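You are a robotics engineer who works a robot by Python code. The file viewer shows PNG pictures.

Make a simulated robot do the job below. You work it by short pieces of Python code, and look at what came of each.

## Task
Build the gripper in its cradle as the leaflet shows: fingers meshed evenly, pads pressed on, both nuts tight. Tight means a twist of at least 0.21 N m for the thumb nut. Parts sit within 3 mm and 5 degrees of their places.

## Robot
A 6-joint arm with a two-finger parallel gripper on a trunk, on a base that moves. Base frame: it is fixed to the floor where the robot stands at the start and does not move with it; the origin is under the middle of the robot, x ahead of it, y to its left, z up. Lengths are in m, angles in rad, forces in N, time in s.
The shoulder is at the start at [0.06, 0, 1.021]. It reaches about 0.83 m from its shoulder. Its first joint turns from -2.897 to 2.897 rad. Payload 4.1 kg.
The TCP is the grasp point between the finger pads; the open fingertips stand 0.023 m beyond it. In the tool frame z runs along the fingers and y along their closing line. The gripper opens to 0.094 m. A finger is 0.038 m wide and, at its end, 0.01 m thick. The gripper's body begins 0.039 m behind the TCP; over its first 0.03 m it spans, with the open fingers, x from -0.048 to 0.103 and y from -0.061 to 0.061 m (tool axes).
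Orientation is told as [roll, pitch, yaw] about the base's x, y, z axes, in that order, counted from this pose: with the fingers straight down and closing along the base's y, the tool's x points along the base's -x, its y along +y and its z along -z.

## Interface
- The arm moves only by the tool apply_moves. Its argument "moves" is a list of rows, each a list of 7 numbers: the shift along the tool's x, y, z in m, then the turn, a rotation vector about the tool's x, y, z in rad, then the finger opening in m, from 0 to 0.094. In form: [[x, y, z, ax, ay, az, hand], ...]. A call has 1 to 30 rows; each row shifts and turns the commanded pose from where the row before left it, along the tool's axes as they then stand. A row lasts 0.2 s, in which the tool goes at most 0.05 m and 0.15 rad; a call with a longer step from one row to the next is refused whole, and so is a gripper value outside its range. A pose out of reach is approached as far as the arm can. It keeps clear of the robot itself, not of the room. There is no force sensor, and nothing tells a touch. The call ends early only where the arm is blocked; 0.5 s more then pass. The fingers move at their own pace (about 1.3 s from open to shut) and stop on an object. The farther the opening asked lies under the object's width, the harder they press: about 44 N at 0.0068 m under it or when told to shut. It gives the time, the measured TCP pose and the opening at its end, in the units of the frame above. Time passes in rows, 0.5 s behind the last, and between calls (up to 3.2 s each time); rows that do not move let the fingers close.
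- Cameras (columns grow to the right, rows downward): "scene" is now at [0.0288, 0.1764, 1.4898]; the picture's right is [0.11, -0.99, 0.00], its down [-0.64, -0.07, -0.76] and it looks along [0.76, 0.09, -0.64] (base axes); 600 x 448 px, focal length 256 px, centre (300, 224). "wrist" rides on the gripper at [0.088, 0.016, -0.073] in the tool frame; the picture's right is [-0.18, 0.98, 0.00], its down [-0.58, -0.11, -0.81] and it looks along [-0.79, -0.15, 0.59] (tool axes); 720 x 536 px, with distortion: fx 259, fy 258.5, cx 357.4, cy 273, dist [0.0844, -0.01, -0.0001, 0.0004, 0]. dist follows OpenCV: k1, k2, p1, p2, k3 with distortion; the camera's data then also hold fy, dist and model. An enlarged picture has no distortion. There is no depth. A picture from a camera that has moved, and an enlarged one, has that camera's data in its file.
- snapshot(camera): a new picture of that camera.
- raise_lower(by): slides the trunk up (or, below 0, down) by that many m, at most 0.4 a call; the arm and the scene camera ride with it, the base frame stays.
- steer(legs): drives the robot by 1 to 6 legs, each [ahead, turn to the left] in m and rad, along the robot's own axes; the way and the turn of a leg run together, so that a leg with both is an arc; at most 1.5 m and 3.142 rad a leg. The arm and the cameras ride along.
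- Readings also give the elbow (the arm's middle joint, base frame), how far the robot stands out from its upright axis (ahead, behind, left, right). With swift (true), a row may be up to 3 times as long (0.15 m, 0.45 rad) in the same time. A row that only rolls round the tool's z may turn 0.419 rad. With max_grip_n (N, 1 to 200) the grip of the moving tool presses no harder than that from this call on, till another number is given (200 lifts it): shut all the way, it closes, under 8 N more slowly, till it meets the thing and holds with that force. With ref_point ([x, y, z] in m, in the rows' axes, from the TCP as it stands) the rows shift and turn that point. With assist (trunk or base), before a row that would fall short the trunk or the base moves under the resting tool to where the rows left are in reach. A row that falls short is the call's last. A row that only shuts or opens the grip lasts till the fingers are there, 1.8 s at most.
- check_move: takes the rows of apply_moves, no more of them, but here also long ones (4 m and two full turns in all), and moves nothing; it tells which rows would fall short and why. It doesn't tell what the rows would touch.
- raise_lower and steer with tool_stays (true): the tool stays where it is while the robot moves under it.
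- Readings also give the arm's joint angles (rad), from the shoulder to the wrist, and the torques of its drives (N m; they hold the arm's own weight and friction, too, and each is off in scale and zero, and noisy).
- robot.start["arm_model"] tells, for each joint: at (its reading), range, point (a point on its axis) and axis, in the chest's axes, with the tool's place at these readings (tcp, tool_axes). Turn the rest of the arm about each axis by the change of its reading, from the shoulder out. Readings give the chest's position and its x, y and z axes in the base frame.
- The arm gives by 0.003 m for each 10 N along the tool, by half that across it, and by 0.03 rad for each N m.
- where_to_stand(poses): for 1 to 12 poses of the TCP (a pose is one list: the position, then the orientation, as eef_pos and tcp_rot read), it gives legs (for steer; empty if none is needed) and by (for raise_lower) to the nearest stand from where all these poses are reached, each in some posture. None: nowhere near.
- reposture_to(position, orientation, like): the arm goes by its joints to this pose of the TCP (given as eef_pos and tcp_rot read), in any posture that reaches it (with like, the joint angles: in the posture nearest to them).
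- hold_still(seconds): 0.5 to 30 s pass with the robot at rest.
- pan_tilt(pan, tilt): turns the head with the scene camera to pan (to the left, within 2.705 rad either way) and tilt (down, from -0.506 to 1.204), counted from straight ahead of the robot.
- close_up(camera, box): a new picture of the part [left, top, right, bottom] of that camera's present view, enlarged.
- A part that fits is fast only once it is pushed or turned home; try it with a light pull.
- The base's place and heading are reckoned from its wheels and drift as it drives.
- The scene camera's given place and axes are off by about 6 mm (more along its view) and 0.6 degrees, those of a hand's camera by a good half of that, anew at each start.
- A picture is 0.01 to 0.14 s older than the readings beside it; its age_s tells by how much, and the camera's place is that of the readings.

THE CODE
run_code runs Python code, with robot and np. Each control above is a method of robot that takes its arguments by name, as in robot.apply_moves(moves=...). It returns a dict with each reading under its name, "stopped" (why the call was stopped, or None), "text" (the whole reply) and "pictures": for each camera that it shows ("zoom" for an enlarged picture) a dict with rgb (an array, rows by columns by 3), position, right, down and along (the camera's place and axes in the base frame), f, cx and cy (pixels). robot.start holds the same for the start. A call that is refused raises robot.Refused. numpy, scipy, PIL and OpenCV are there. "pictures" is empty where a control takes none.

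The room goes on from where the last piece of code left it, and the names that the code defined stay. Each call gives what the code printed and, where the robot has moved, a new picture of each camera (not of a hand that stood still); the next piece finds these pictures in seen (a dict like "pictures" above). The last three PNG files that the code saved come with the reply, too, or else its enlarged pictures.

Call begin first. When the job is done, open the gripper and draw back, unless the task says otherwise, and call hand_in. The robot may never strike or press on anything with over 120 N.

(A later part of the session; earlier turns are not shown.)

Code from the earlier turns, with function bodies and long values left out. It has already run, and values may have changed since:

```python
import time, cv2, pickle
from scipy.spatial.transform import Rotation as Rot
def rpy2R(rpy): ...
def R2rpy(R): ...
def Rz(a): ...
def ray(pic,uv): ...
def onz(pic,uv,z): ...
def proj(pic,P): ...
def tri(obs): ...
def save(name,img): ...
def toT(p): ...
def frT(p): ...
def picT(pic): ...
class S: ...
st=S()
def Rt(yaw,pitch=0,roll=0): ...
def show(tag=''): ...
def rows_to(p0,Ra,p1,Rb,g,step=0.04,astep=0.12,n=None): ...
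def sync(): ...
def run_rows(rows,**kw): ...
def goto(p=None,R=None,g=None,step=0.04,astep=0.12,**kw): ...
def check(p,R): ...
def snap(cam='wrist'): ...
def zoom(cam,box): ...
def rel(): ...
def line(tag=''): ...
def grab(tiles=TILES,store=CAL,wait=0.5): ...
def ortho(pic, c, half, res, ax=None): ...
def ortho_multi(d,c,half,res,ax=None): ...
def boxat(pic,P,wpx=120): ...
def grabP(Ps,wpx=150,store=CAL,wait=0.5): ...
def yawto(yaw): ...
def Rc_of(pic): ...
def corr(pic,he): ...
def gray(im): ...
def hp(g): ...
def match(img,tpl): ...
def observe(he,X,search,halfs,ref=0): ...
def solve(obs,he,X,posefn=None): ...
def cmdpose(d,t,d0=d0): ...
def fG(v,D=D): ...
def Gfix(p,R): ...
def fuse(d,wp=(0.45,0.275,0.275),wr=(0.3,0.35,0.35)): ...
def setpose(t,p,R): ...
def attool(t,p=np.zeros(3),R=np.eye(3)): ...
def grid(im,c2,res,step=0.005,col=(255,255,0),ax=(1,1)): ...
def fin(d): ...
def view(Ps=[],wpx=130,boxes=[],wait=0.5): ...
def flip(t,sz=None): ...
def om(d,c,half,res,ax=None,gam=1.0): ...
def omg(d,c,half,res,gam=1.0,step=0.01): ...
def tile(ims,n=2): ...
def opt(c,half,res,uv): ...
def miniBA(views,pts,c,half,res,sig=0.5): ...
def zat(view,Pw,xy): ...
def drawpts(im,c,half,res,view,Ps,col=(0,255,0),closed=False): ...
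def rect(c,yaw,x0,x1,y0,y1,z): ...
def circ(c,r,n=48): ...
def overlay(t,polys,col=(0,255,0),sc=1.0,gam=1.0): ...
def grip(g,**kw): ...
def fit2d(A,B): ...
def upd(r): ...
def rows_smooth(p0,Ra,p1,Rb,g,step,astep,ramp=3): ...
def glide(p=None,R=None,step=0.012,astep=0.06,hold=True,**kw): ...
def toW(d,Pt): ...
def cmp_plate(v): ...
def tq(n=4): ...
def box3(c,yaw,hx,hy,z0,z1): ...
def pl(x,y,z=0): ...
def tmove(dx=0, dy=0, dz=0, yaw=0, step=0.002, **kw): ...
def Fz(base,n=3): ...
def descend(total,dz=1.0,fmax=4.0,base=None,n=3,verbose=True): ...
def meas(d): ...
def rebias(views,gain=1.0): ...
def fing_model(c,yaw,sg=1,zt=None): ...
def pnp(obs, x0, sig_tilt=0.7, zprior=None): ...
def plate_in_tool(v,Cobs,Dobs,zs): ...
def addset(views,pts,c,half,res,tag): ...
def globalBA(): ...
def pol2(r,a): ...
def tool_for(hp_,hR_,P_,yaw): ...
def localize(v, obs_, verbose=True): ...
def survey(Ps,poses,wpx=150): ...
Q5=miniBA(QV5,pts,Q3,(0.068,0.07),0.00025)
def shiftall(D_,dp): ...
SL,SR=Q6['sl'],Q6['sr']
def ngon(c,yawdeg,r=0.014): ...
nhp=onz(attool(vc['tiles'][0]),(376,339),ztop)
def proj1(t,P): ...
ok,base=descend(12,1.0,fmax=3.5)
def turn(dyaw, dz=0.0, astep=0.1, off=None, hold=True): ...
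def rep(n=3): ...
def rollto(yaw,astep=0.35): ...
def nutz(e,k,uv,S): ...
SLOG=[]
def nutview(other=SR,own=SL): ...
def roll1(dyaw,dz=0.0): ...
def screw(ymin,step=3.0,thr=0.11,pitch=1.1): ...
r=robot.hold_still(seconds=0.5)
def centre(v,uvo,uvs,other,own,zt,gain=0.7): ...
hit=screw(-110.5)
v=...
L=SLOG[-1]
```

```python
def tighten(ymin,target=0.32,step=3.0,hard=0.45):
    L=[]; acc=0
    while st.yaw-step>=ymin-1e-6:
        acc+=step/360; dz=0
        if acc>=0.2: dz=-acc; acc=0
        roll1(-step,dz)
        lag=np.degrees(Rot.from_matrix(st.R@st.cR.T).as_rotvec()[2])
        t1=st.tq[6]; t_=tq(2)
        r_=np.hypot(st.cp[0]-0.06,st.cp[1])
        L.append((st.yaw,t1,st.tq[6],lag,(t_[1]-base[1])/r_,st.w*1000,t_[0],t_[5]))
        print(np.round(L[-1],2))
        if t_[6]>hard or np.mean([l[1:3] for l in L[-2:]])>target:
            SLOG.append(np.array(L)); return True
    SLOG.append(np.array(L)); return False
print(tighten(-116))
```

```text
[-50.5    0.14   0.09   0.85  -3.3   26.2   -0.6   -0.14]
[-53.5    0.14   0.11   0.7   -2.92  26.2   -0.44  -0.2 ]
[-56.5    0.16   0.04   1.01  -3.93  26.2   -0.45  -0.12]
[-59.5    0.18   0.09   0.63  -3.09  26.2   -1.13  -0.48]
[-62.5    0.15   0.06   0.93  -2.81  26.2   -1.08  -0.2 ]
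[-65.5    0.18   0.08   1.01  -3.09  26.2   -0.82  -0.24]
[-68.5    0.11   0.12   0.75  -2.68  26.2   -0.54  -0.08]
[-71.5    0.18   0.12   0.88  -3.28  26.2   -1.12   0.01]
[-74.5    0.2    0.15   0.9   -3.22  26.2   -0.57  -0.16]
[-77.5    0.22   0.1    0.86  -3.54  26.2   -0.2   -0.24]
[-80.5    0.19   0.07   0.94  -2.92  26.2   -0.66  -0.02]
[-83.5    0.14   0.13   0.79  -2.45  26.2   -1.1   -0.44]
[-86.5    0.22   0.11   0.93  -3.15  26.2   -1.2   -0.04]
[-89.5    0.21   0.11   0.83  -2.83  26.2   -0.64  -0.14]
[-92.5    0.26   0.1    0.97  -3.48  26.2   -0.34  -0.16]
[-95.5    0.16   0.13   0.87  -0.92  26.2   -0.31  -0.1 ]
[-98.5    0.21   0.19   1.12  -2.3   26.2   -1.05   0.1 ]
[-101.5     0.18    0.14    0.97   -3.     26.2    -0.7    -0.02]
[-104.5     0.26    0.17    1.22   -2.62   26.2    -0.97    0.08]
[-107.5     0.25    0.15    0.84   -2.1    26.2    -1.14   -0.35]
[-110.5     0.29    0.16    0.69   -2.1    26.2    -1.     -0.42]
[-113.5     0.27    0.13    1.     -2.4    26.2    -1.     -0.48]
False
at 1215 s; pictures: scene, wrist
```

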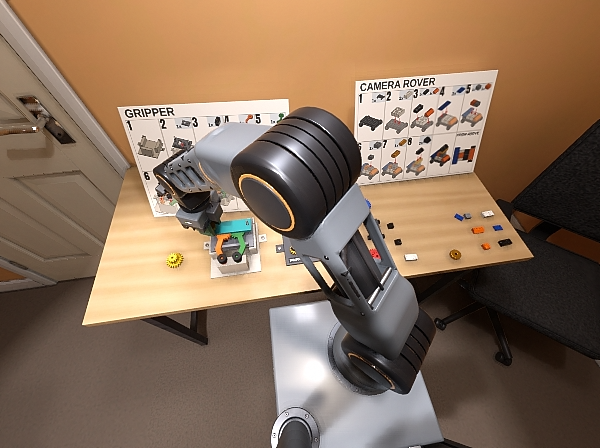

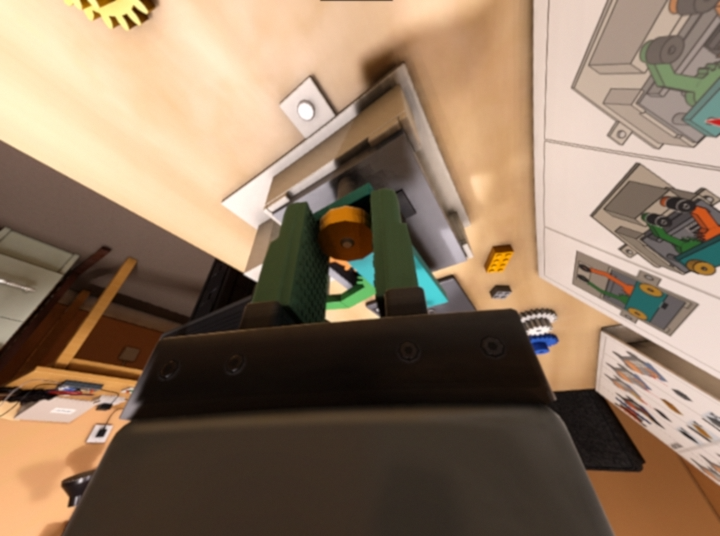

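```python
print(grip(0.042)); rollto(st.yaw+300,astep=0.25); show(); v=nutview()
```

```text
0.0426
 p [0.3935 0.3246 0.9176] rpy [   0.     -0.06 -173.01] w 0.0426 | cmd-err mm [-1.04  0.2  -1.35] deg [-0.01  0.06  0.49] q [-0.77  0.5   0.    1.75  0.    0.89 -2.49] tq [ -0.41 -15.51  -0.61  -7.5    0.11   0.04  -0.07]
0 [-965.  348.] [370. 272.] [-968.  320.]
1 [380. 366.] [1664.  293.] [376. 339.]
2 [374. 338.] [3769.  145.] [365. 266.]
[[0.3939 0.3245 0.8916]]
at 1223 s; pictures: scene, wrist, a.png
```

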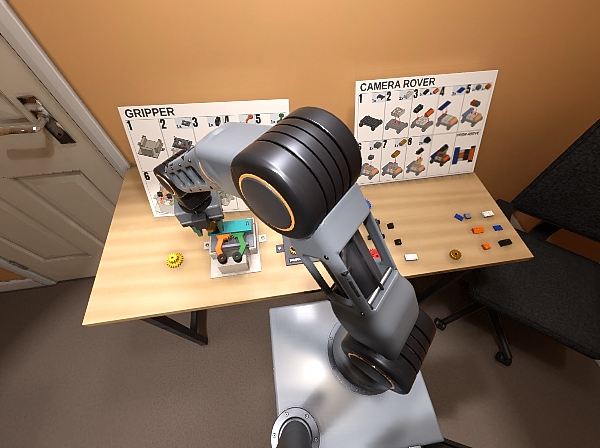

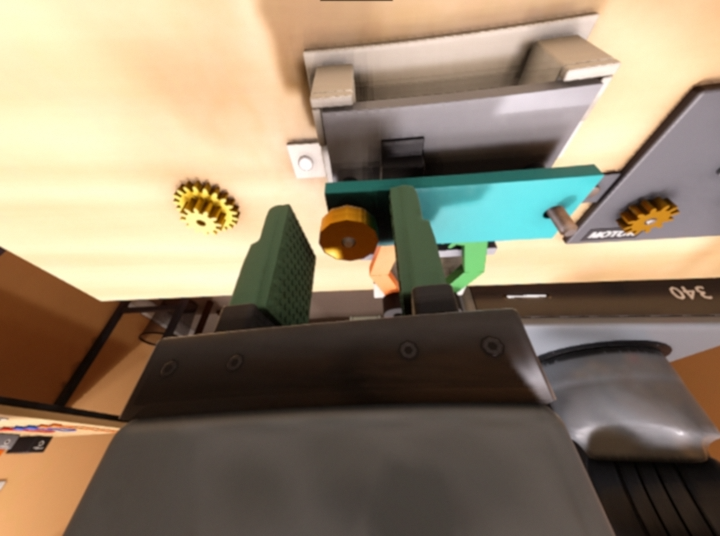

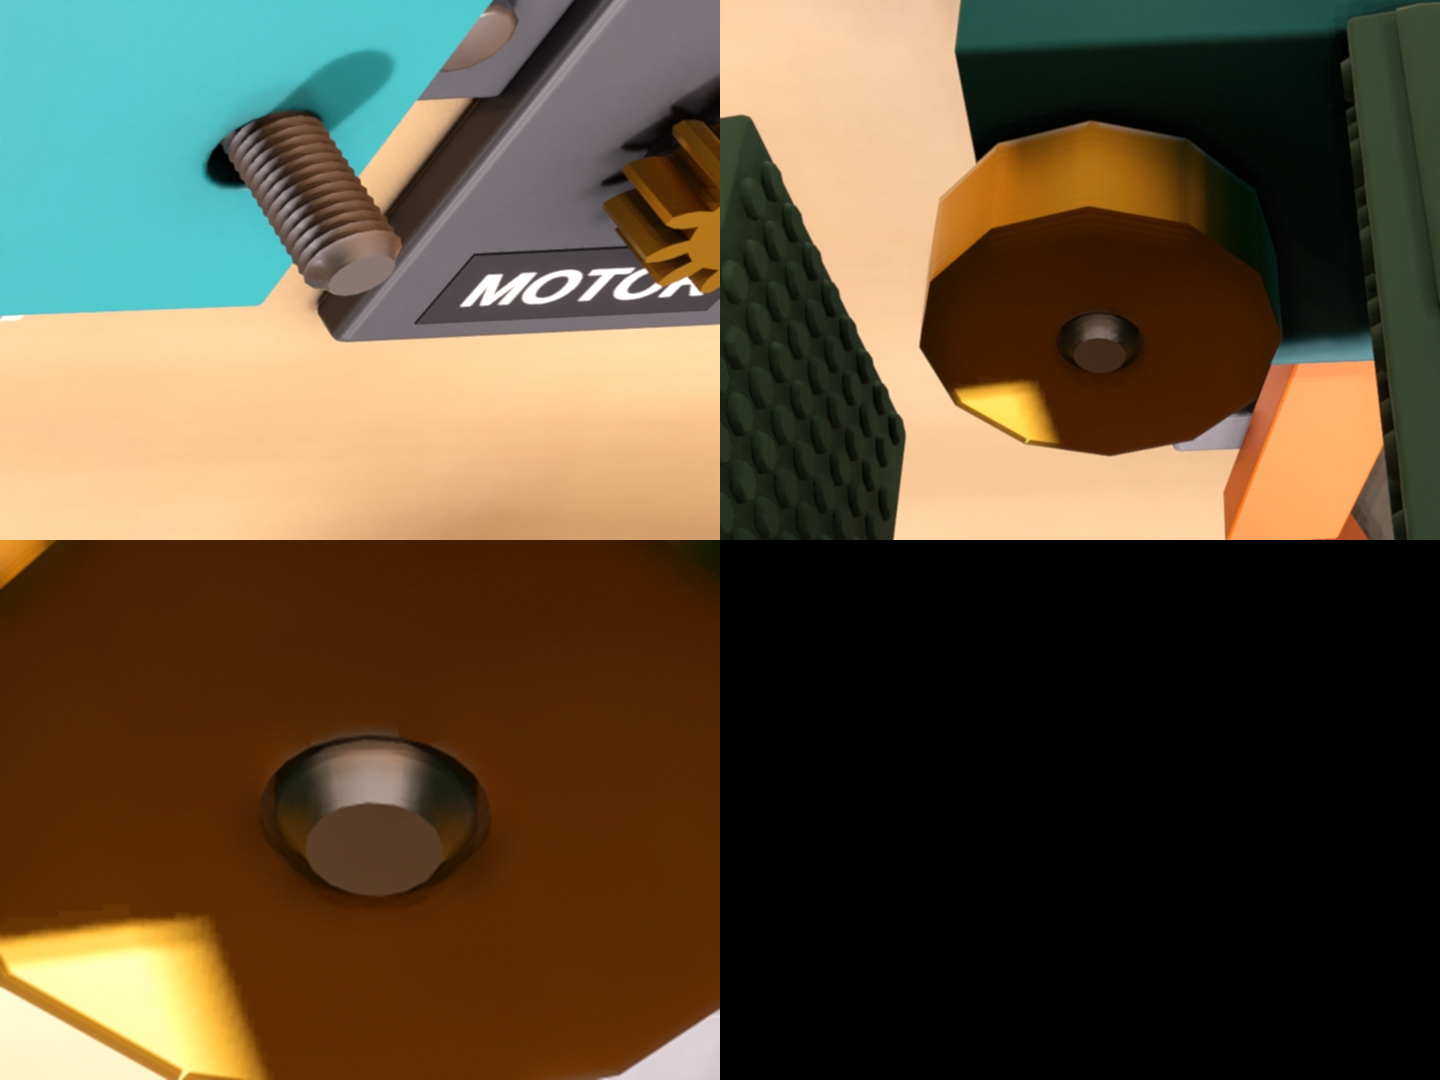

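```python
rollto(191.5)
glide(st.cp+[0,0,0.0006],step=0.001)
print(grip(0.0)); rep()
def tighten(ymin,target=0.32,step=3.0,hard=0.45,m=3):
    L=[]; acc=0
    while st.yaw-step>=ymin-1e-6:
        acc+=step/360; dz=0
        if acc>=0.2: dz=-acc; acc=0
        roll1(-step,dz)
        lag=np.degrees(Rot.from_matrix(st.R@st.cR.T).as_rotvec()[2])
        t_=st.tq
        r_=np.hypot(st.cp[0]-0.06,st.cp[1])
        L.append((st.yaw,t_[6],lag,(t_[1]-base[1])/r_,st.w*1000,t_[0],t_[5]))
        print(np.round(L[-1],2))
        if t_[6]>hard or (len(L)>=m and np.mean([l[1] for l in L[-m:]])>target):
            SLOG.append(np.array(L)); return True
    SLOG.append(np.array(L)); return False
print(tighten(191.5-54,target=0.325))
v=nutview()
```

```text
0.0269
yaw 191.5 zc 0.9195 z 0.9204 F 0.3 [-0.1 -0.6  0.9] [0.03 0.12 0.59] w 0.0269 [ -0.44 -15.64  -0.41  -7.24   0.16  -0.12   0.  ] q7 -2.58
[188.5    0.19   0.96  -3.    26.9   -1.52   0.05]
[185.5    0.18   1.09  -1.33  26.9   -0.15  -0.13]
[182.5    0.33   1.17  -1.44  26.9   -0.08  -0.18]
[179.5    0.26   0.96  -1.18  26.9   -0.26  -0.06]
[176.5    0.3    1.21  -1.82  26.8    0.21  -0.1 ]
[173.5    0.25   0.83  -2.47  26.4   -0.27  -0.12]
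[170.5    0.12   0.97  -3.13  26.3   -0.21  -0.14]
[167.5    0.08   0.87  -0.71  26.    -0.32  -0.13]
[164.5    0.06   0.95  -2.64  25.5   -0.06  -0.14]
[161.5    0.01   0.51  -3.75  25.3   -1.08  -0.01]
[158.5    0.22   0.93  -3.5   25.     0.27  -0.37]
[155.5    0.32   1.4   -2.85  24.9    0.03  -0.21]
[152.5    0.37   1.25  -3.56  24.9   -0.03  -0.22]
[149.5    0.34   1.21  -3.26  24.9    0.02  -0.14]
True
0 [-1259.  1267.] [368. 269.] [-1258.  1252.]
1 [376. 353.] [1897. -580.] [376. 339.]
2 [364. 303.] [ 4384. -2164.] [365. 266.]
[[0.3943 0.3244 0.8933]]
at 1235 s; pictures: scene, wrist, a.png
```

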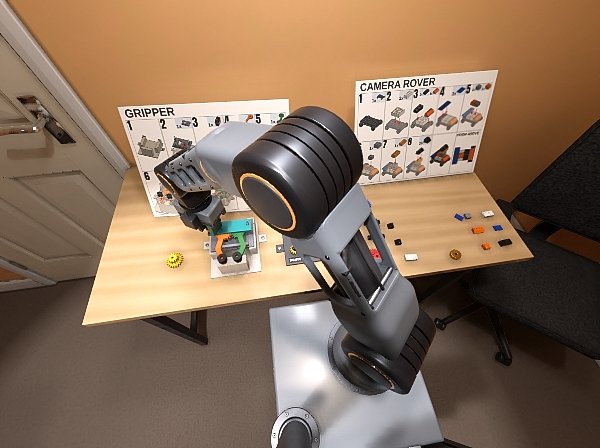

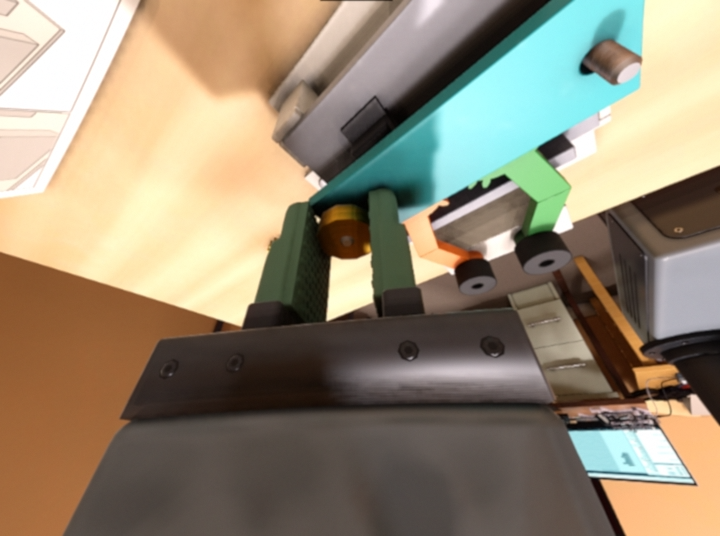

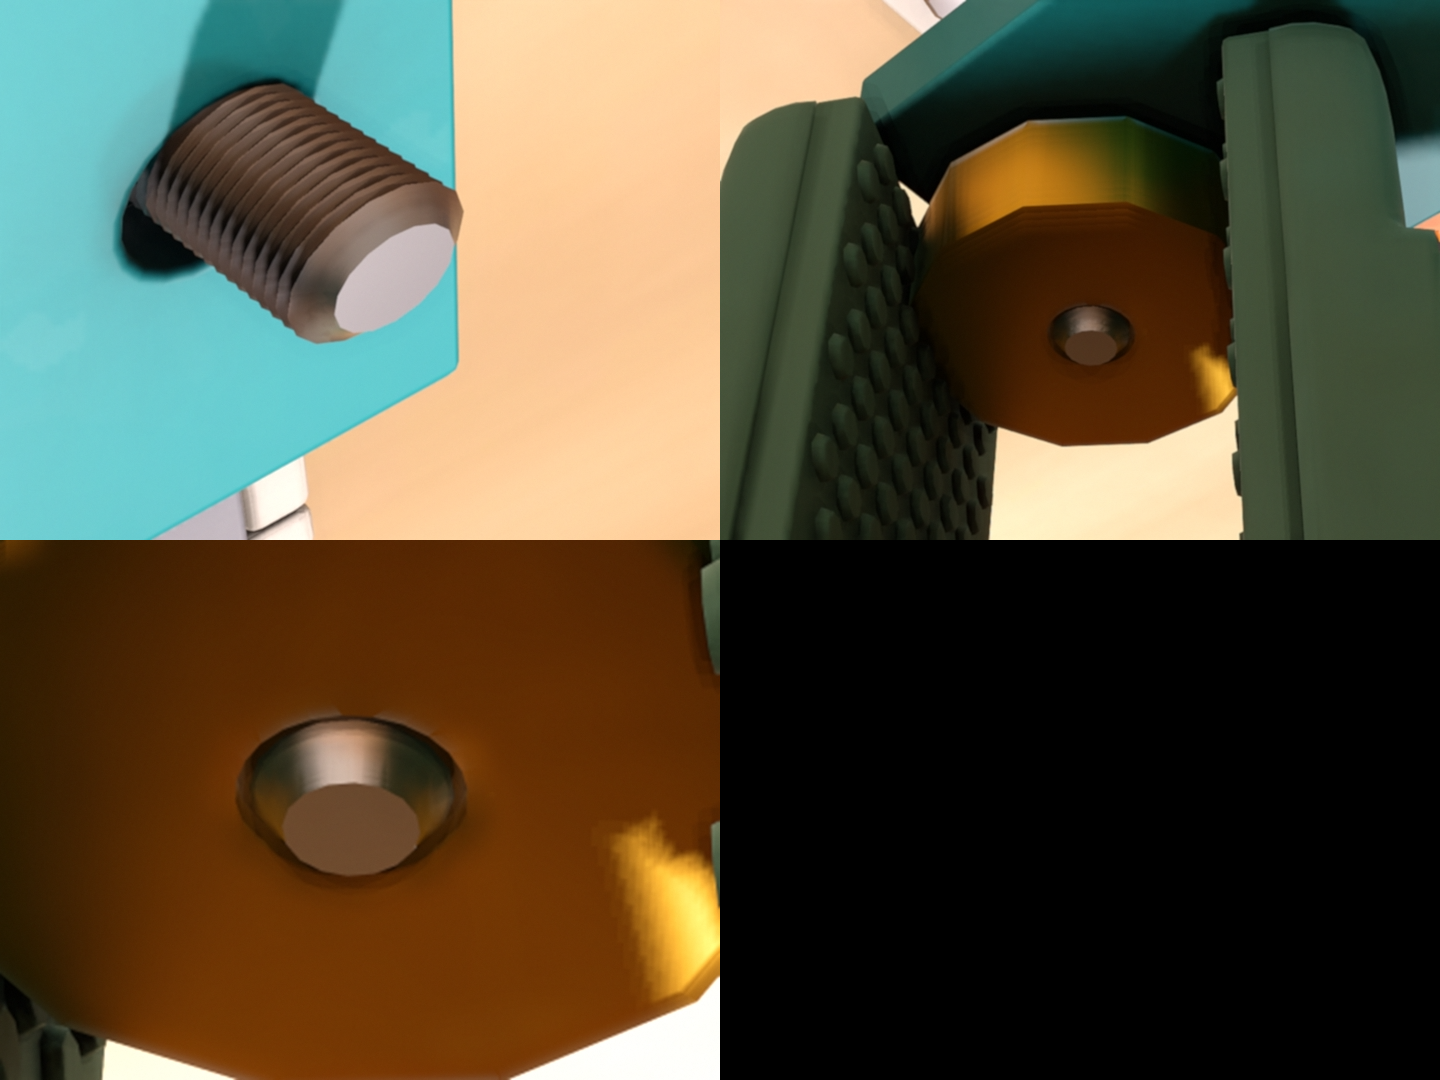

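```python
print(tighten(st.yaw-30,target=0.39,hard=0.5))
v=nutview()
```

```text
[146.5    0.33   1.18  -3.03  24.9    0.07  -0.17]
[143.5    0.38   1.37  -2.72  24.9   -0.18  -0.15]
[140.5    0.39   1.45  -3.88  24.9   -0.15  -0.17]
[137.5    0.33   1.12  -3.05  24.9   -0.25  -0.32]
[134.5    0.35   1.37  -3.5   24.9   -1.26   0.02]
[131.5    0.37   1.28  -2.3   24.9   -0.49  -0.03]
[128.5    0.41   1.36  -1.39  24.9   -0.88   0.32]
[125.5    0.42   1.44  -2.57  24.9   -0.16   0.05]
True
0 [376. 340.] [ 1504. -1456.] [376. 339.]
1 [366. 270.] [ 3345. -4477.] [365. 266.]
[[0.3941 0.3255 0.8935]]
at 1239 s; pictures: scene, wrist, a.png
```

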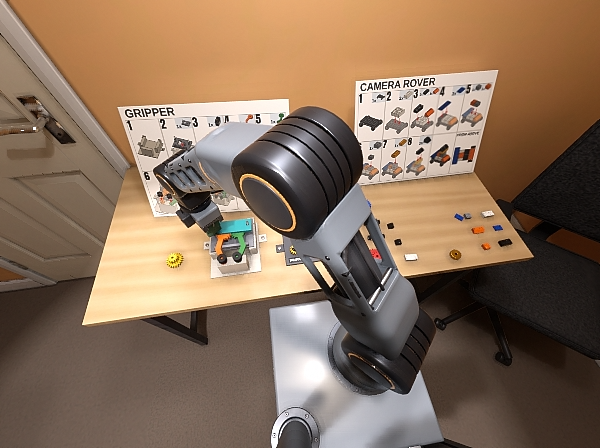

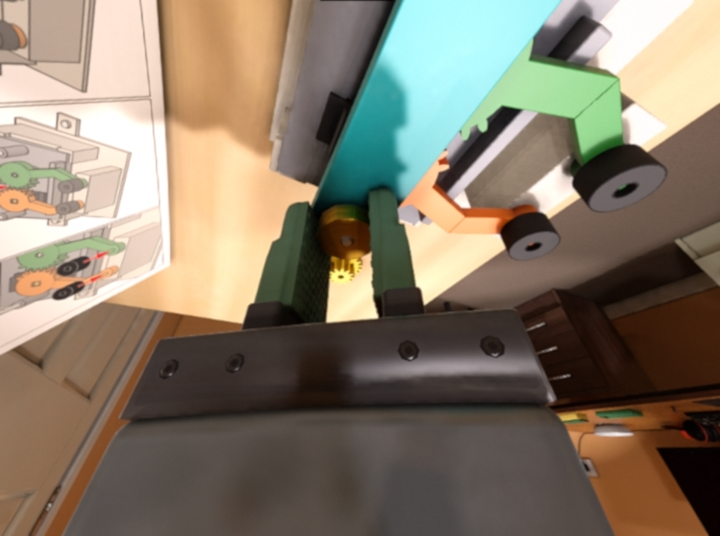

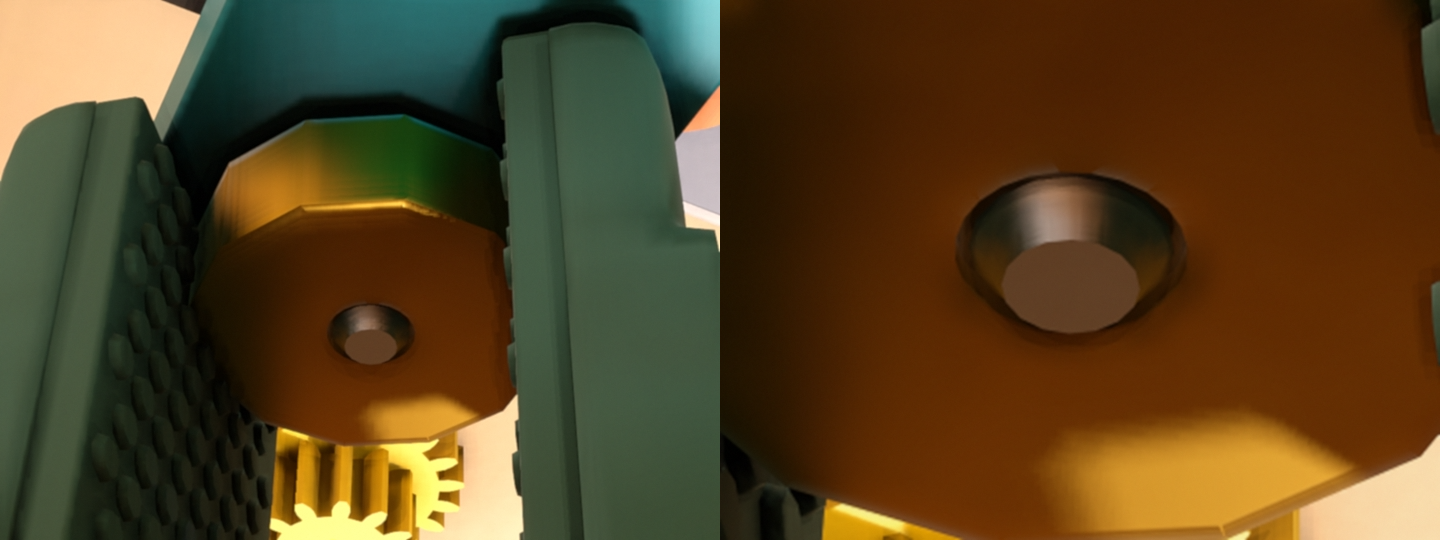

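```python
roll1(0.8)
print(grip(0.045))
glide(st.cp+[0,0,0.05],step=0.008)
show()
print({k:np.round(v_,4) for k,v_ in Q5.items()})
```

```text
0.0451
 p [0.3934 0.3258 0.969 ] rpy [ -0.23  -0.06 126.88] w 0.0451 | cmd-err mm [-1.21  1.36 -0.55] deg [ 0.18 -0.15  0.58] q [-0.78  0.41  0.    1.71 -0.    1.01 -1.44] tq [ -0.56 -15.67  -0.28  -7.91   0.07   0.02   0.03]
{'oh': array([0.3827, 0.297 , 0.8835]), 'gh': array([0.3827, 0.2569, 0.8837]), 'op': array([0.3049, 0.2965, 0.8983]), 'gp': array([0.305 , 0.2551, 0.8982]), 'sl': array([0.3954, 0.3239, 0.9064]), 'sr': array([0.396 , 0.2302, 0.9064])}
at 1244 s; pictures: scene, wrist
```

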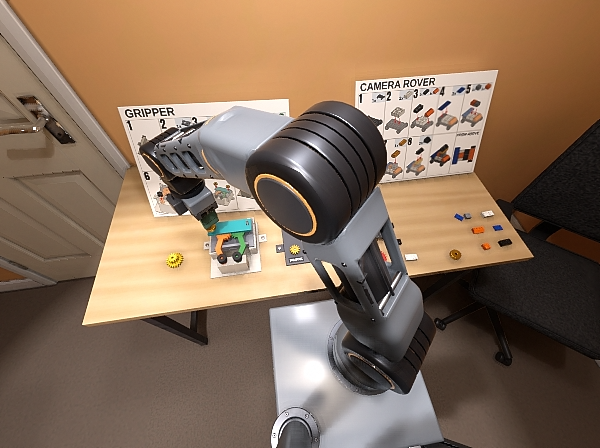

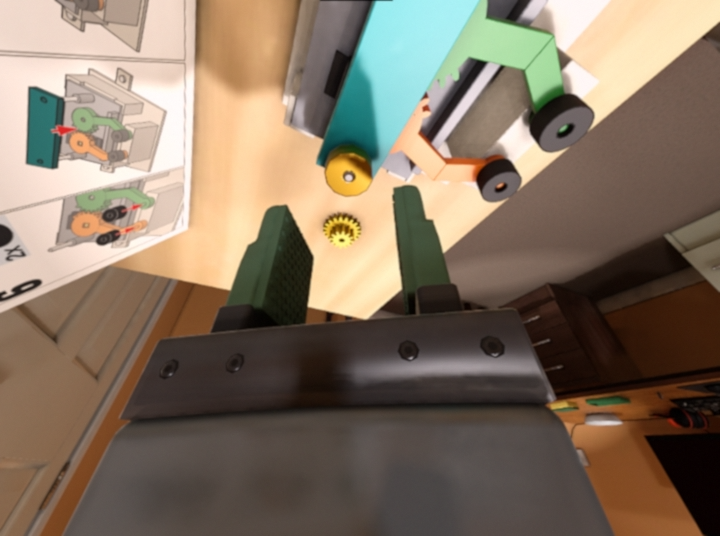

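```python
Cc=np.array([0.36,0.277,0.895])
V6=survey([SL,SR,Q5['op'],Q5['gp']],[(0.37,0.277,0.975,180),(0.37,0.277,0.975,90),(0.37,0.277,0.975,0)],wpx=120)
ims=[]
for d in V6:
    ims.append(omg(d,np.array([0.36,0.277,0.892]),0.085,0.0003))
save('a.png',tile(ims,3))
ims=[]
for d in V6:
    for t in d['T'][:2]: ims.append(cv2.resize(t['rgb'],(540,405)))
    print([ (proj1(t,SL).round(0),proj1(t,SR).round(0)) for t in d['T'][:2]], len(d['T']))
save('b.png',tile(ims,2))
```

```text
[ 0.2  0.1 -0. ]
[ 0.1 -0.2  0.2]
[-0.1  0.2 -0.3]
[(array([357., 267.]), array([1465.,   41.])), (array([-745.,  488.]), array([361., 263.]))] 4
[(array([359., 268.]), array([  24., -582.])), (array([ 707., 1141.]), array([360., 262.]))] 4
[(array([364., 268.]), array([-477.,  398.])), (array([1196.,  139.]), array([359., 268.]))] 3
at 1253 s; pictures: scene, wrist, a.png, b.png
```

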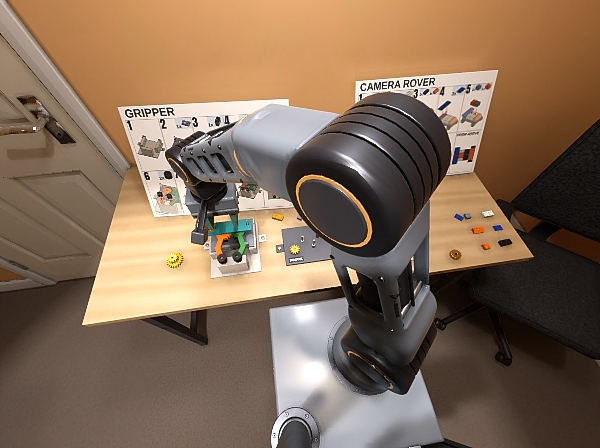

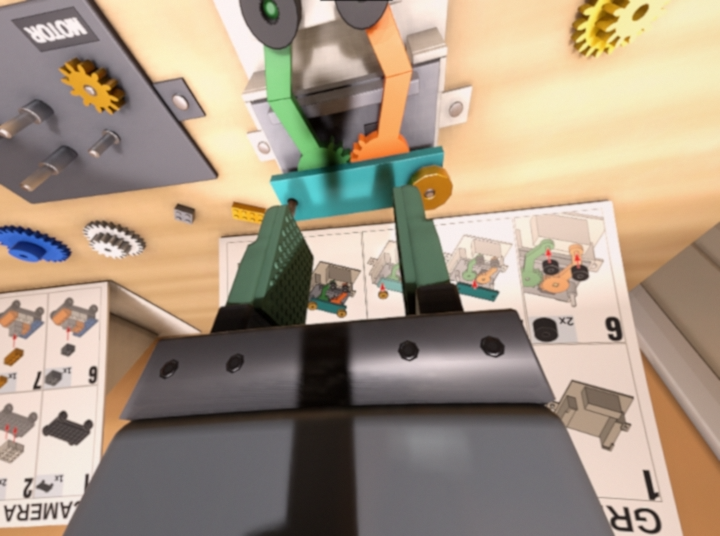

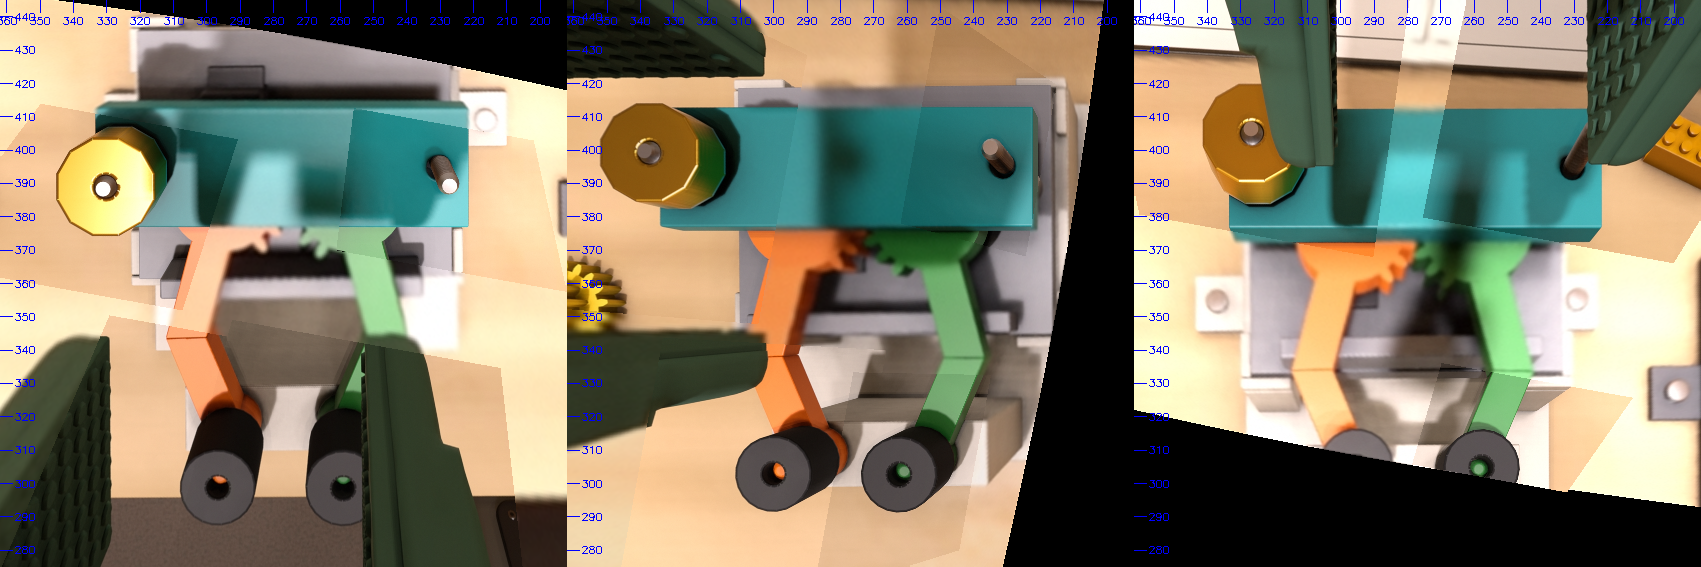

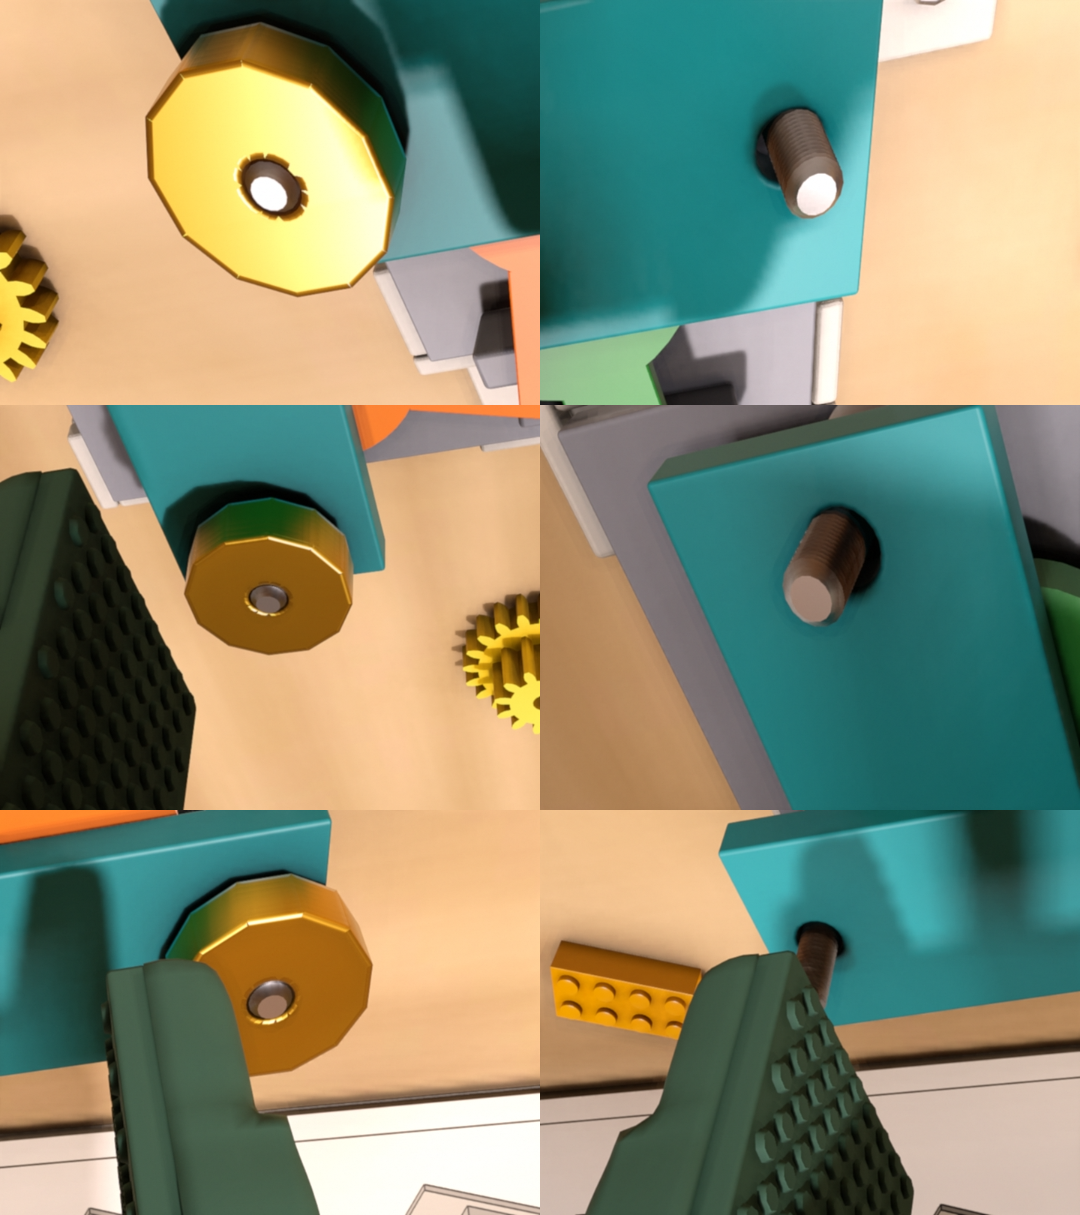

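```python
N2=np.array([0.2585,-0.3189,0.8325])
print(check([0.2585,-0.3189,0.975],Rt(13)))
st.yaw=13
goto([0.36,0.0,0.985],Rt(13),step=0.03)
goto([0.2585,-0.3189,0.975],Rt(13),step=0.03)
goto([0.2585,-0.3189,0.895],Rt(13),step=0.02)
v=view([N2],wpx=100); rebias([v]); show()
save('a.png',overlay(v['T'][0],[ngon(N2,-2)],(0,0,255),1.5,1.0))
```

```text
every row is in reach
bias mm [ 6.78 -0.68 -0.32] deg [-0.16  0.12  0.32]
 p [ 0.2644 -0.3189  0.8949] rpy [-0.11  0.11 13.32] w 0.0451 | cmd-err mm [-0.91  0.66  0.22] deg [ 0.02 -0.04  0.  ] q [ 1.    0.32  0.    2.12 -0.    0.7  -1.23] tq [ -0.15 -12.87  -0.49  -6.29   0.15   0.01  -0.02]
at 1260 s; pictures: scene, wrist, a.png
```

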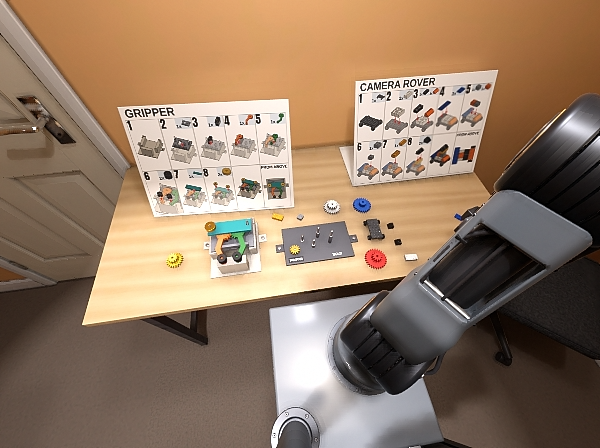

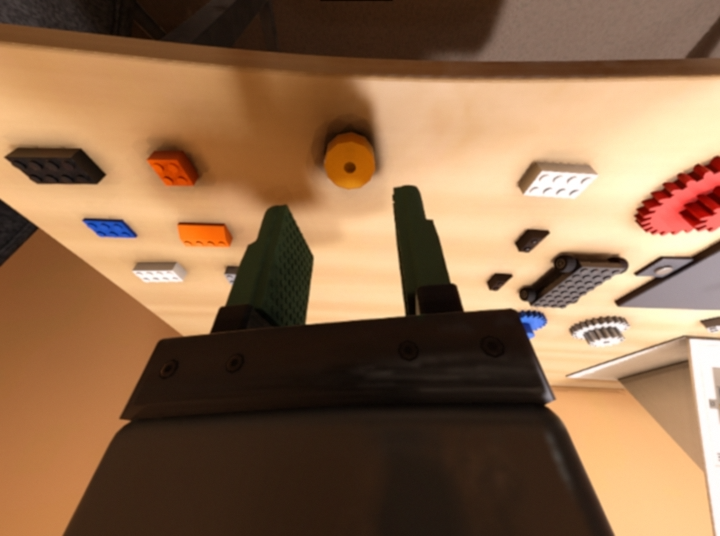

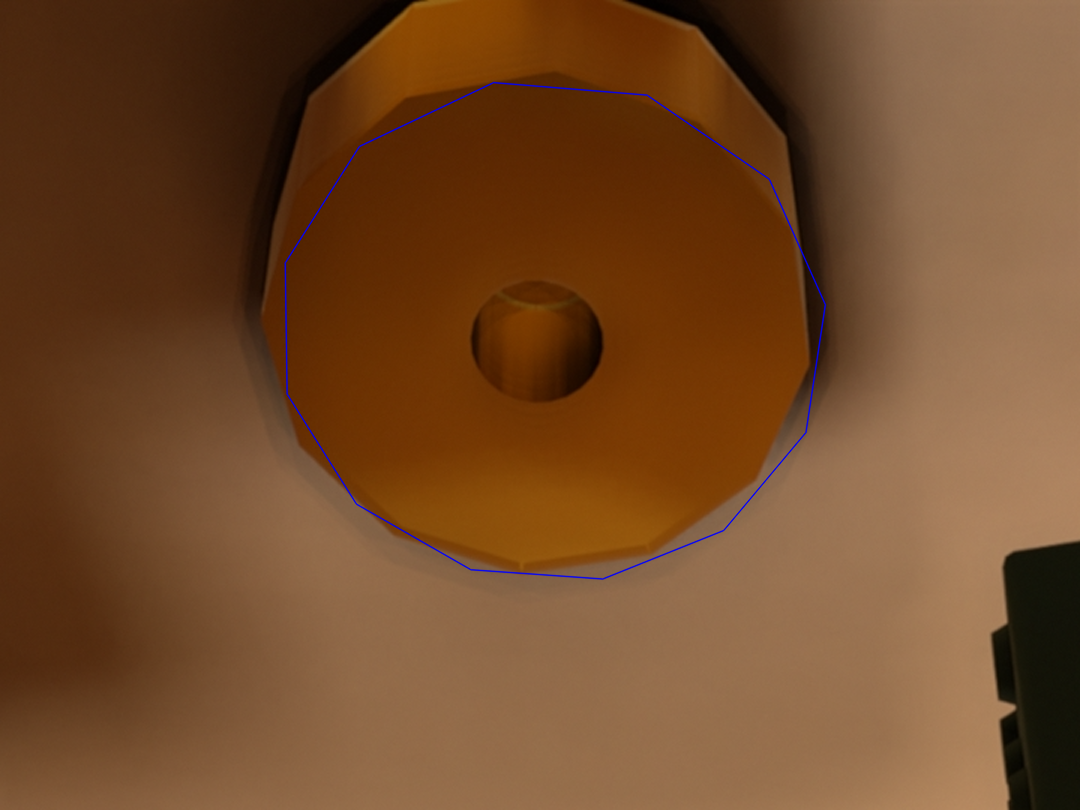

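```python
Pn=onz(v['T'][0],(358,227.3),0.8325); print(Pn, v['fp'], st.cp)
goto([Pn[0],Pn[1],0.862],Rt(13),step=0.01)
v=view([Pn],wpx=110); show()
print(v['fp'], proj1(v['T'][0],Pn)*1.5)
save('a.png',overlay(v['T'][0],[ngon(Pn,13)],(0,0,255),1.5,0.8))
```

```text
[ 0.258  -0.3197  0.8325] [ 0.2653 -0.3196  0.8947] [ 0.2653 -0.3196  0.8947]
 p [ 0.2567 -0.3188  0.8611] rpy [ 0.34 -0.11 13.26] w 0.0451 | cmd-err mm [-1.33  0.87 -0.9 ] deg [ 0.36 -0.03  0.26] q [ 1.02  0.4   0.    2.14  0.    0.61 -1.26] tq [ -0.22 -13.44  -0.41  -5.89   0.09  -0.08   0.  ]
[ 0.2576 -0.3195  0.8619] [535.6156 401.3073]
at 1262 s; pictures: scene, wrist, a.png
```

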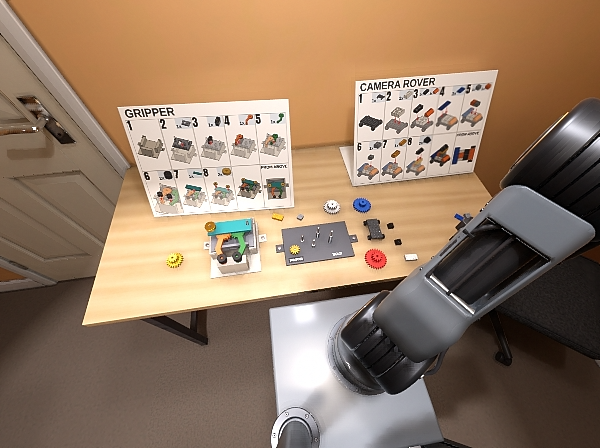

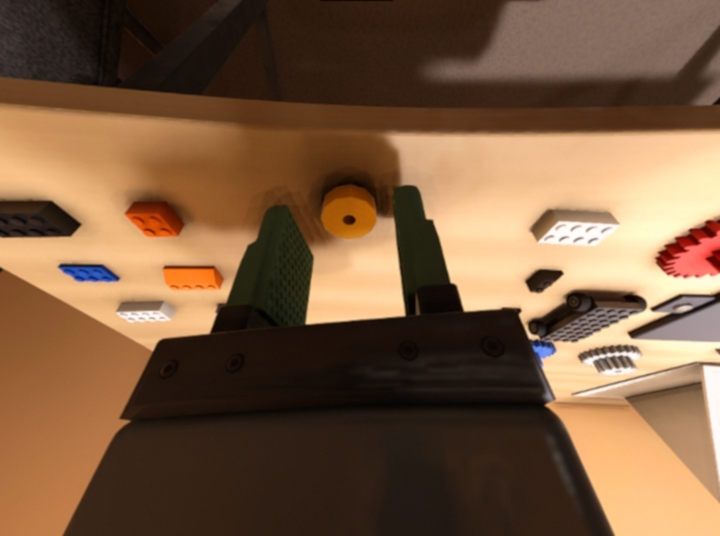

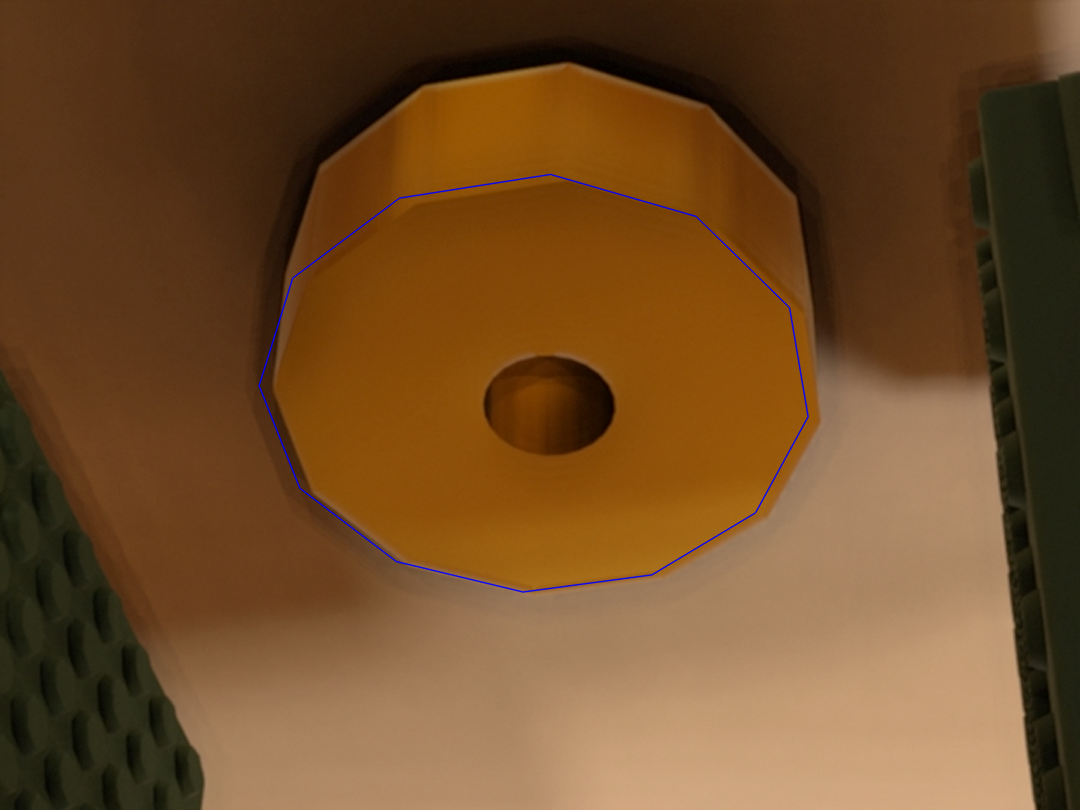

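```python
P2=onz(v['T'][0],(549/1.5,405/1.5),0.8325); d=P2-v['fp']; print(d*1000)
glide(np.array([st.cp[0]+d[0],st.cp[1]+d[1],0.8462]),step=0.003)
show()
print(grip(0.0)); show()
glide(st.cp+[0,0,0.02],step=0.003)
v=view([],boxes=[[285,185,405,275]]); show()
print(proj1(v['T'][0],toW(v,nhp)[0]))
save('a.png',v['T'][0]['rgb'])
```

```text
[  0.6503   0.4773 -29.4477]
 p [ 0.2567 -0.3184  0.8452] rpy [ 0.34 -0.11 13.26] w 0.0451 | cmd-err mm [-2.01  0.84 -1.  ] deg [ 0.36 -0.03  0.26] q [ 1.02  0.44  0.    2.14  0.    0.57 -1.26] tq [ -0.15 -13.44  -0.57  -5.5    0.15  -0.11   0.04]
0.0256
 p [ 0.2566 -0.3183  0.8451] rpy [ 0.34 -0.11 13.26] w 0.0256 | cmd-err mm [-2.1   0.88 -1.1 ] deg [ 0.36 -0.03  0.26] q [ 1.02  0.44  0.    2.14  0.01  0.57 -1.26] tq [ -0.13 -13.25  -0.45  -5.63   0.1    0.     0.03]
 p [ 0.2559 -0.3203  0.8678] rpy [ 0.34 -0.11 13.26] w 0.0256 | cmd-err mm [-2.83 -1.09  1.6 ] deg [ 0.36 -0.03  0.26] q [ 1.02  0.39  0.    2.14  0.    0.62 -1.26] tq [  0.13 -13.14  -0.23  -5.59   0.13  -0.08  -0.03]
[376. 339.]
at 1269 s; pictures: scene, wrist, a.png
```

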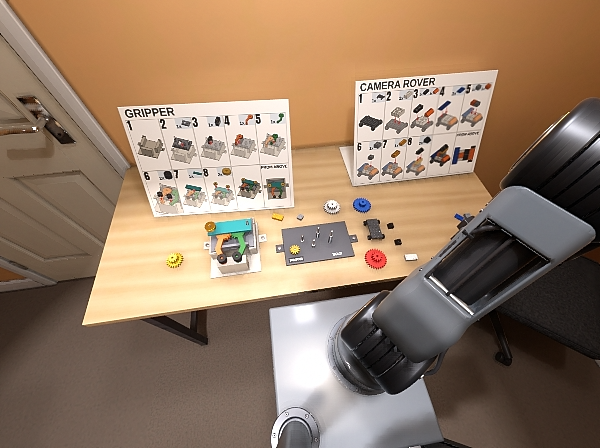

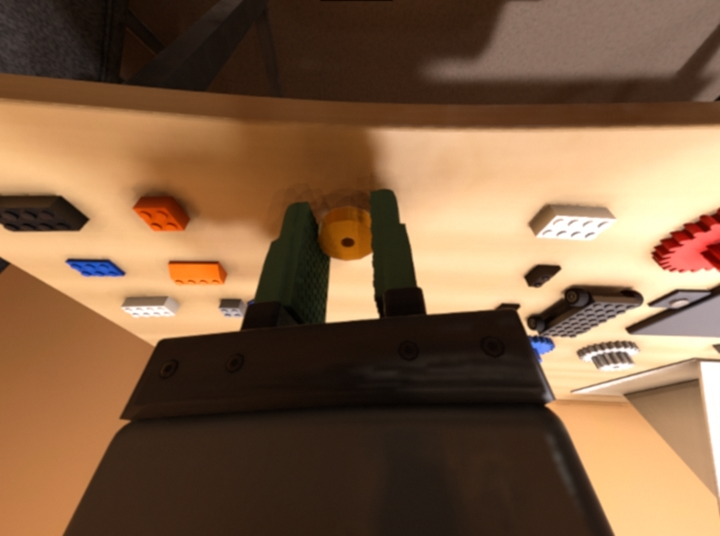

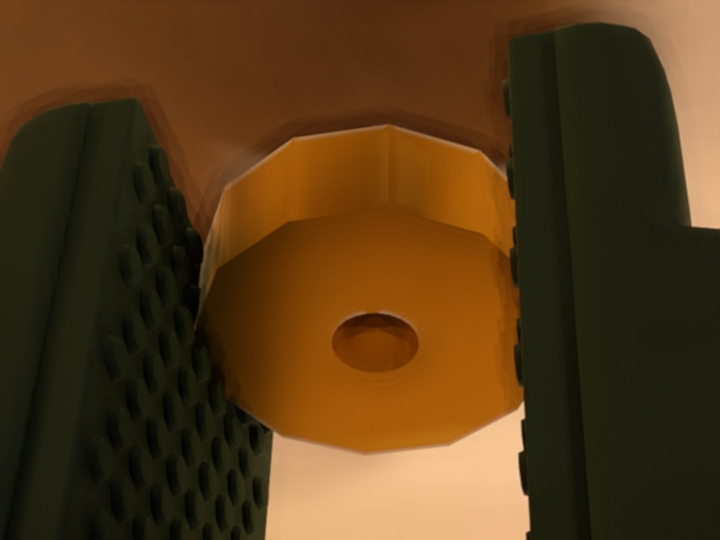

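```python
nhp=nhp+np.array([-0.0002,-0.0001,-0.0001]); nb=nhp+[0,0,0.0123]
glide([st.cp[0],st.cp[1],0.98],step=0.012)
glide([0.36,-0.02,0.98],Rt(60),step=0.015); st.yaw=60
glide([0.385,0.2307,0.98],Rt(130),step=0.015); st.yaw=130
glide([0.385,0.2307,0.975],Rt(190),step=0.015); st.yaw=190
v=view([SL,SR],wpx=120); rebias([v]); show()
for k,t in enumerate(v['T']): print(k,proj1(t,SL).round(0),proj1(t,SR).round(0))
save('a.png',tile([t['rgb'] for t in v['T']],2))
```

```text
bias mm [-4.26 -0.77  2.31] deg [ 0.22 -0.26  0.22]
 p [0.3803 0.2295 0.9778] rpy [  -0.17    0.23 -169.74] w 0.0256 | cmd-err mm [-0.46 -0.44  0.49] deg [-0.01  0.06  0.04] q [-0.62  0.2   0.    1.99  0.    0.95 -2.7 ] tq [ -0.29 -11.69  -0.24  -7.28   0.16  -0.09   0.01]
0 [342. 242.] [1394.  221.]
1 [-665.  258.] [358. 237.]
at 1287 s; pictures: scene, wrist, a.png
```

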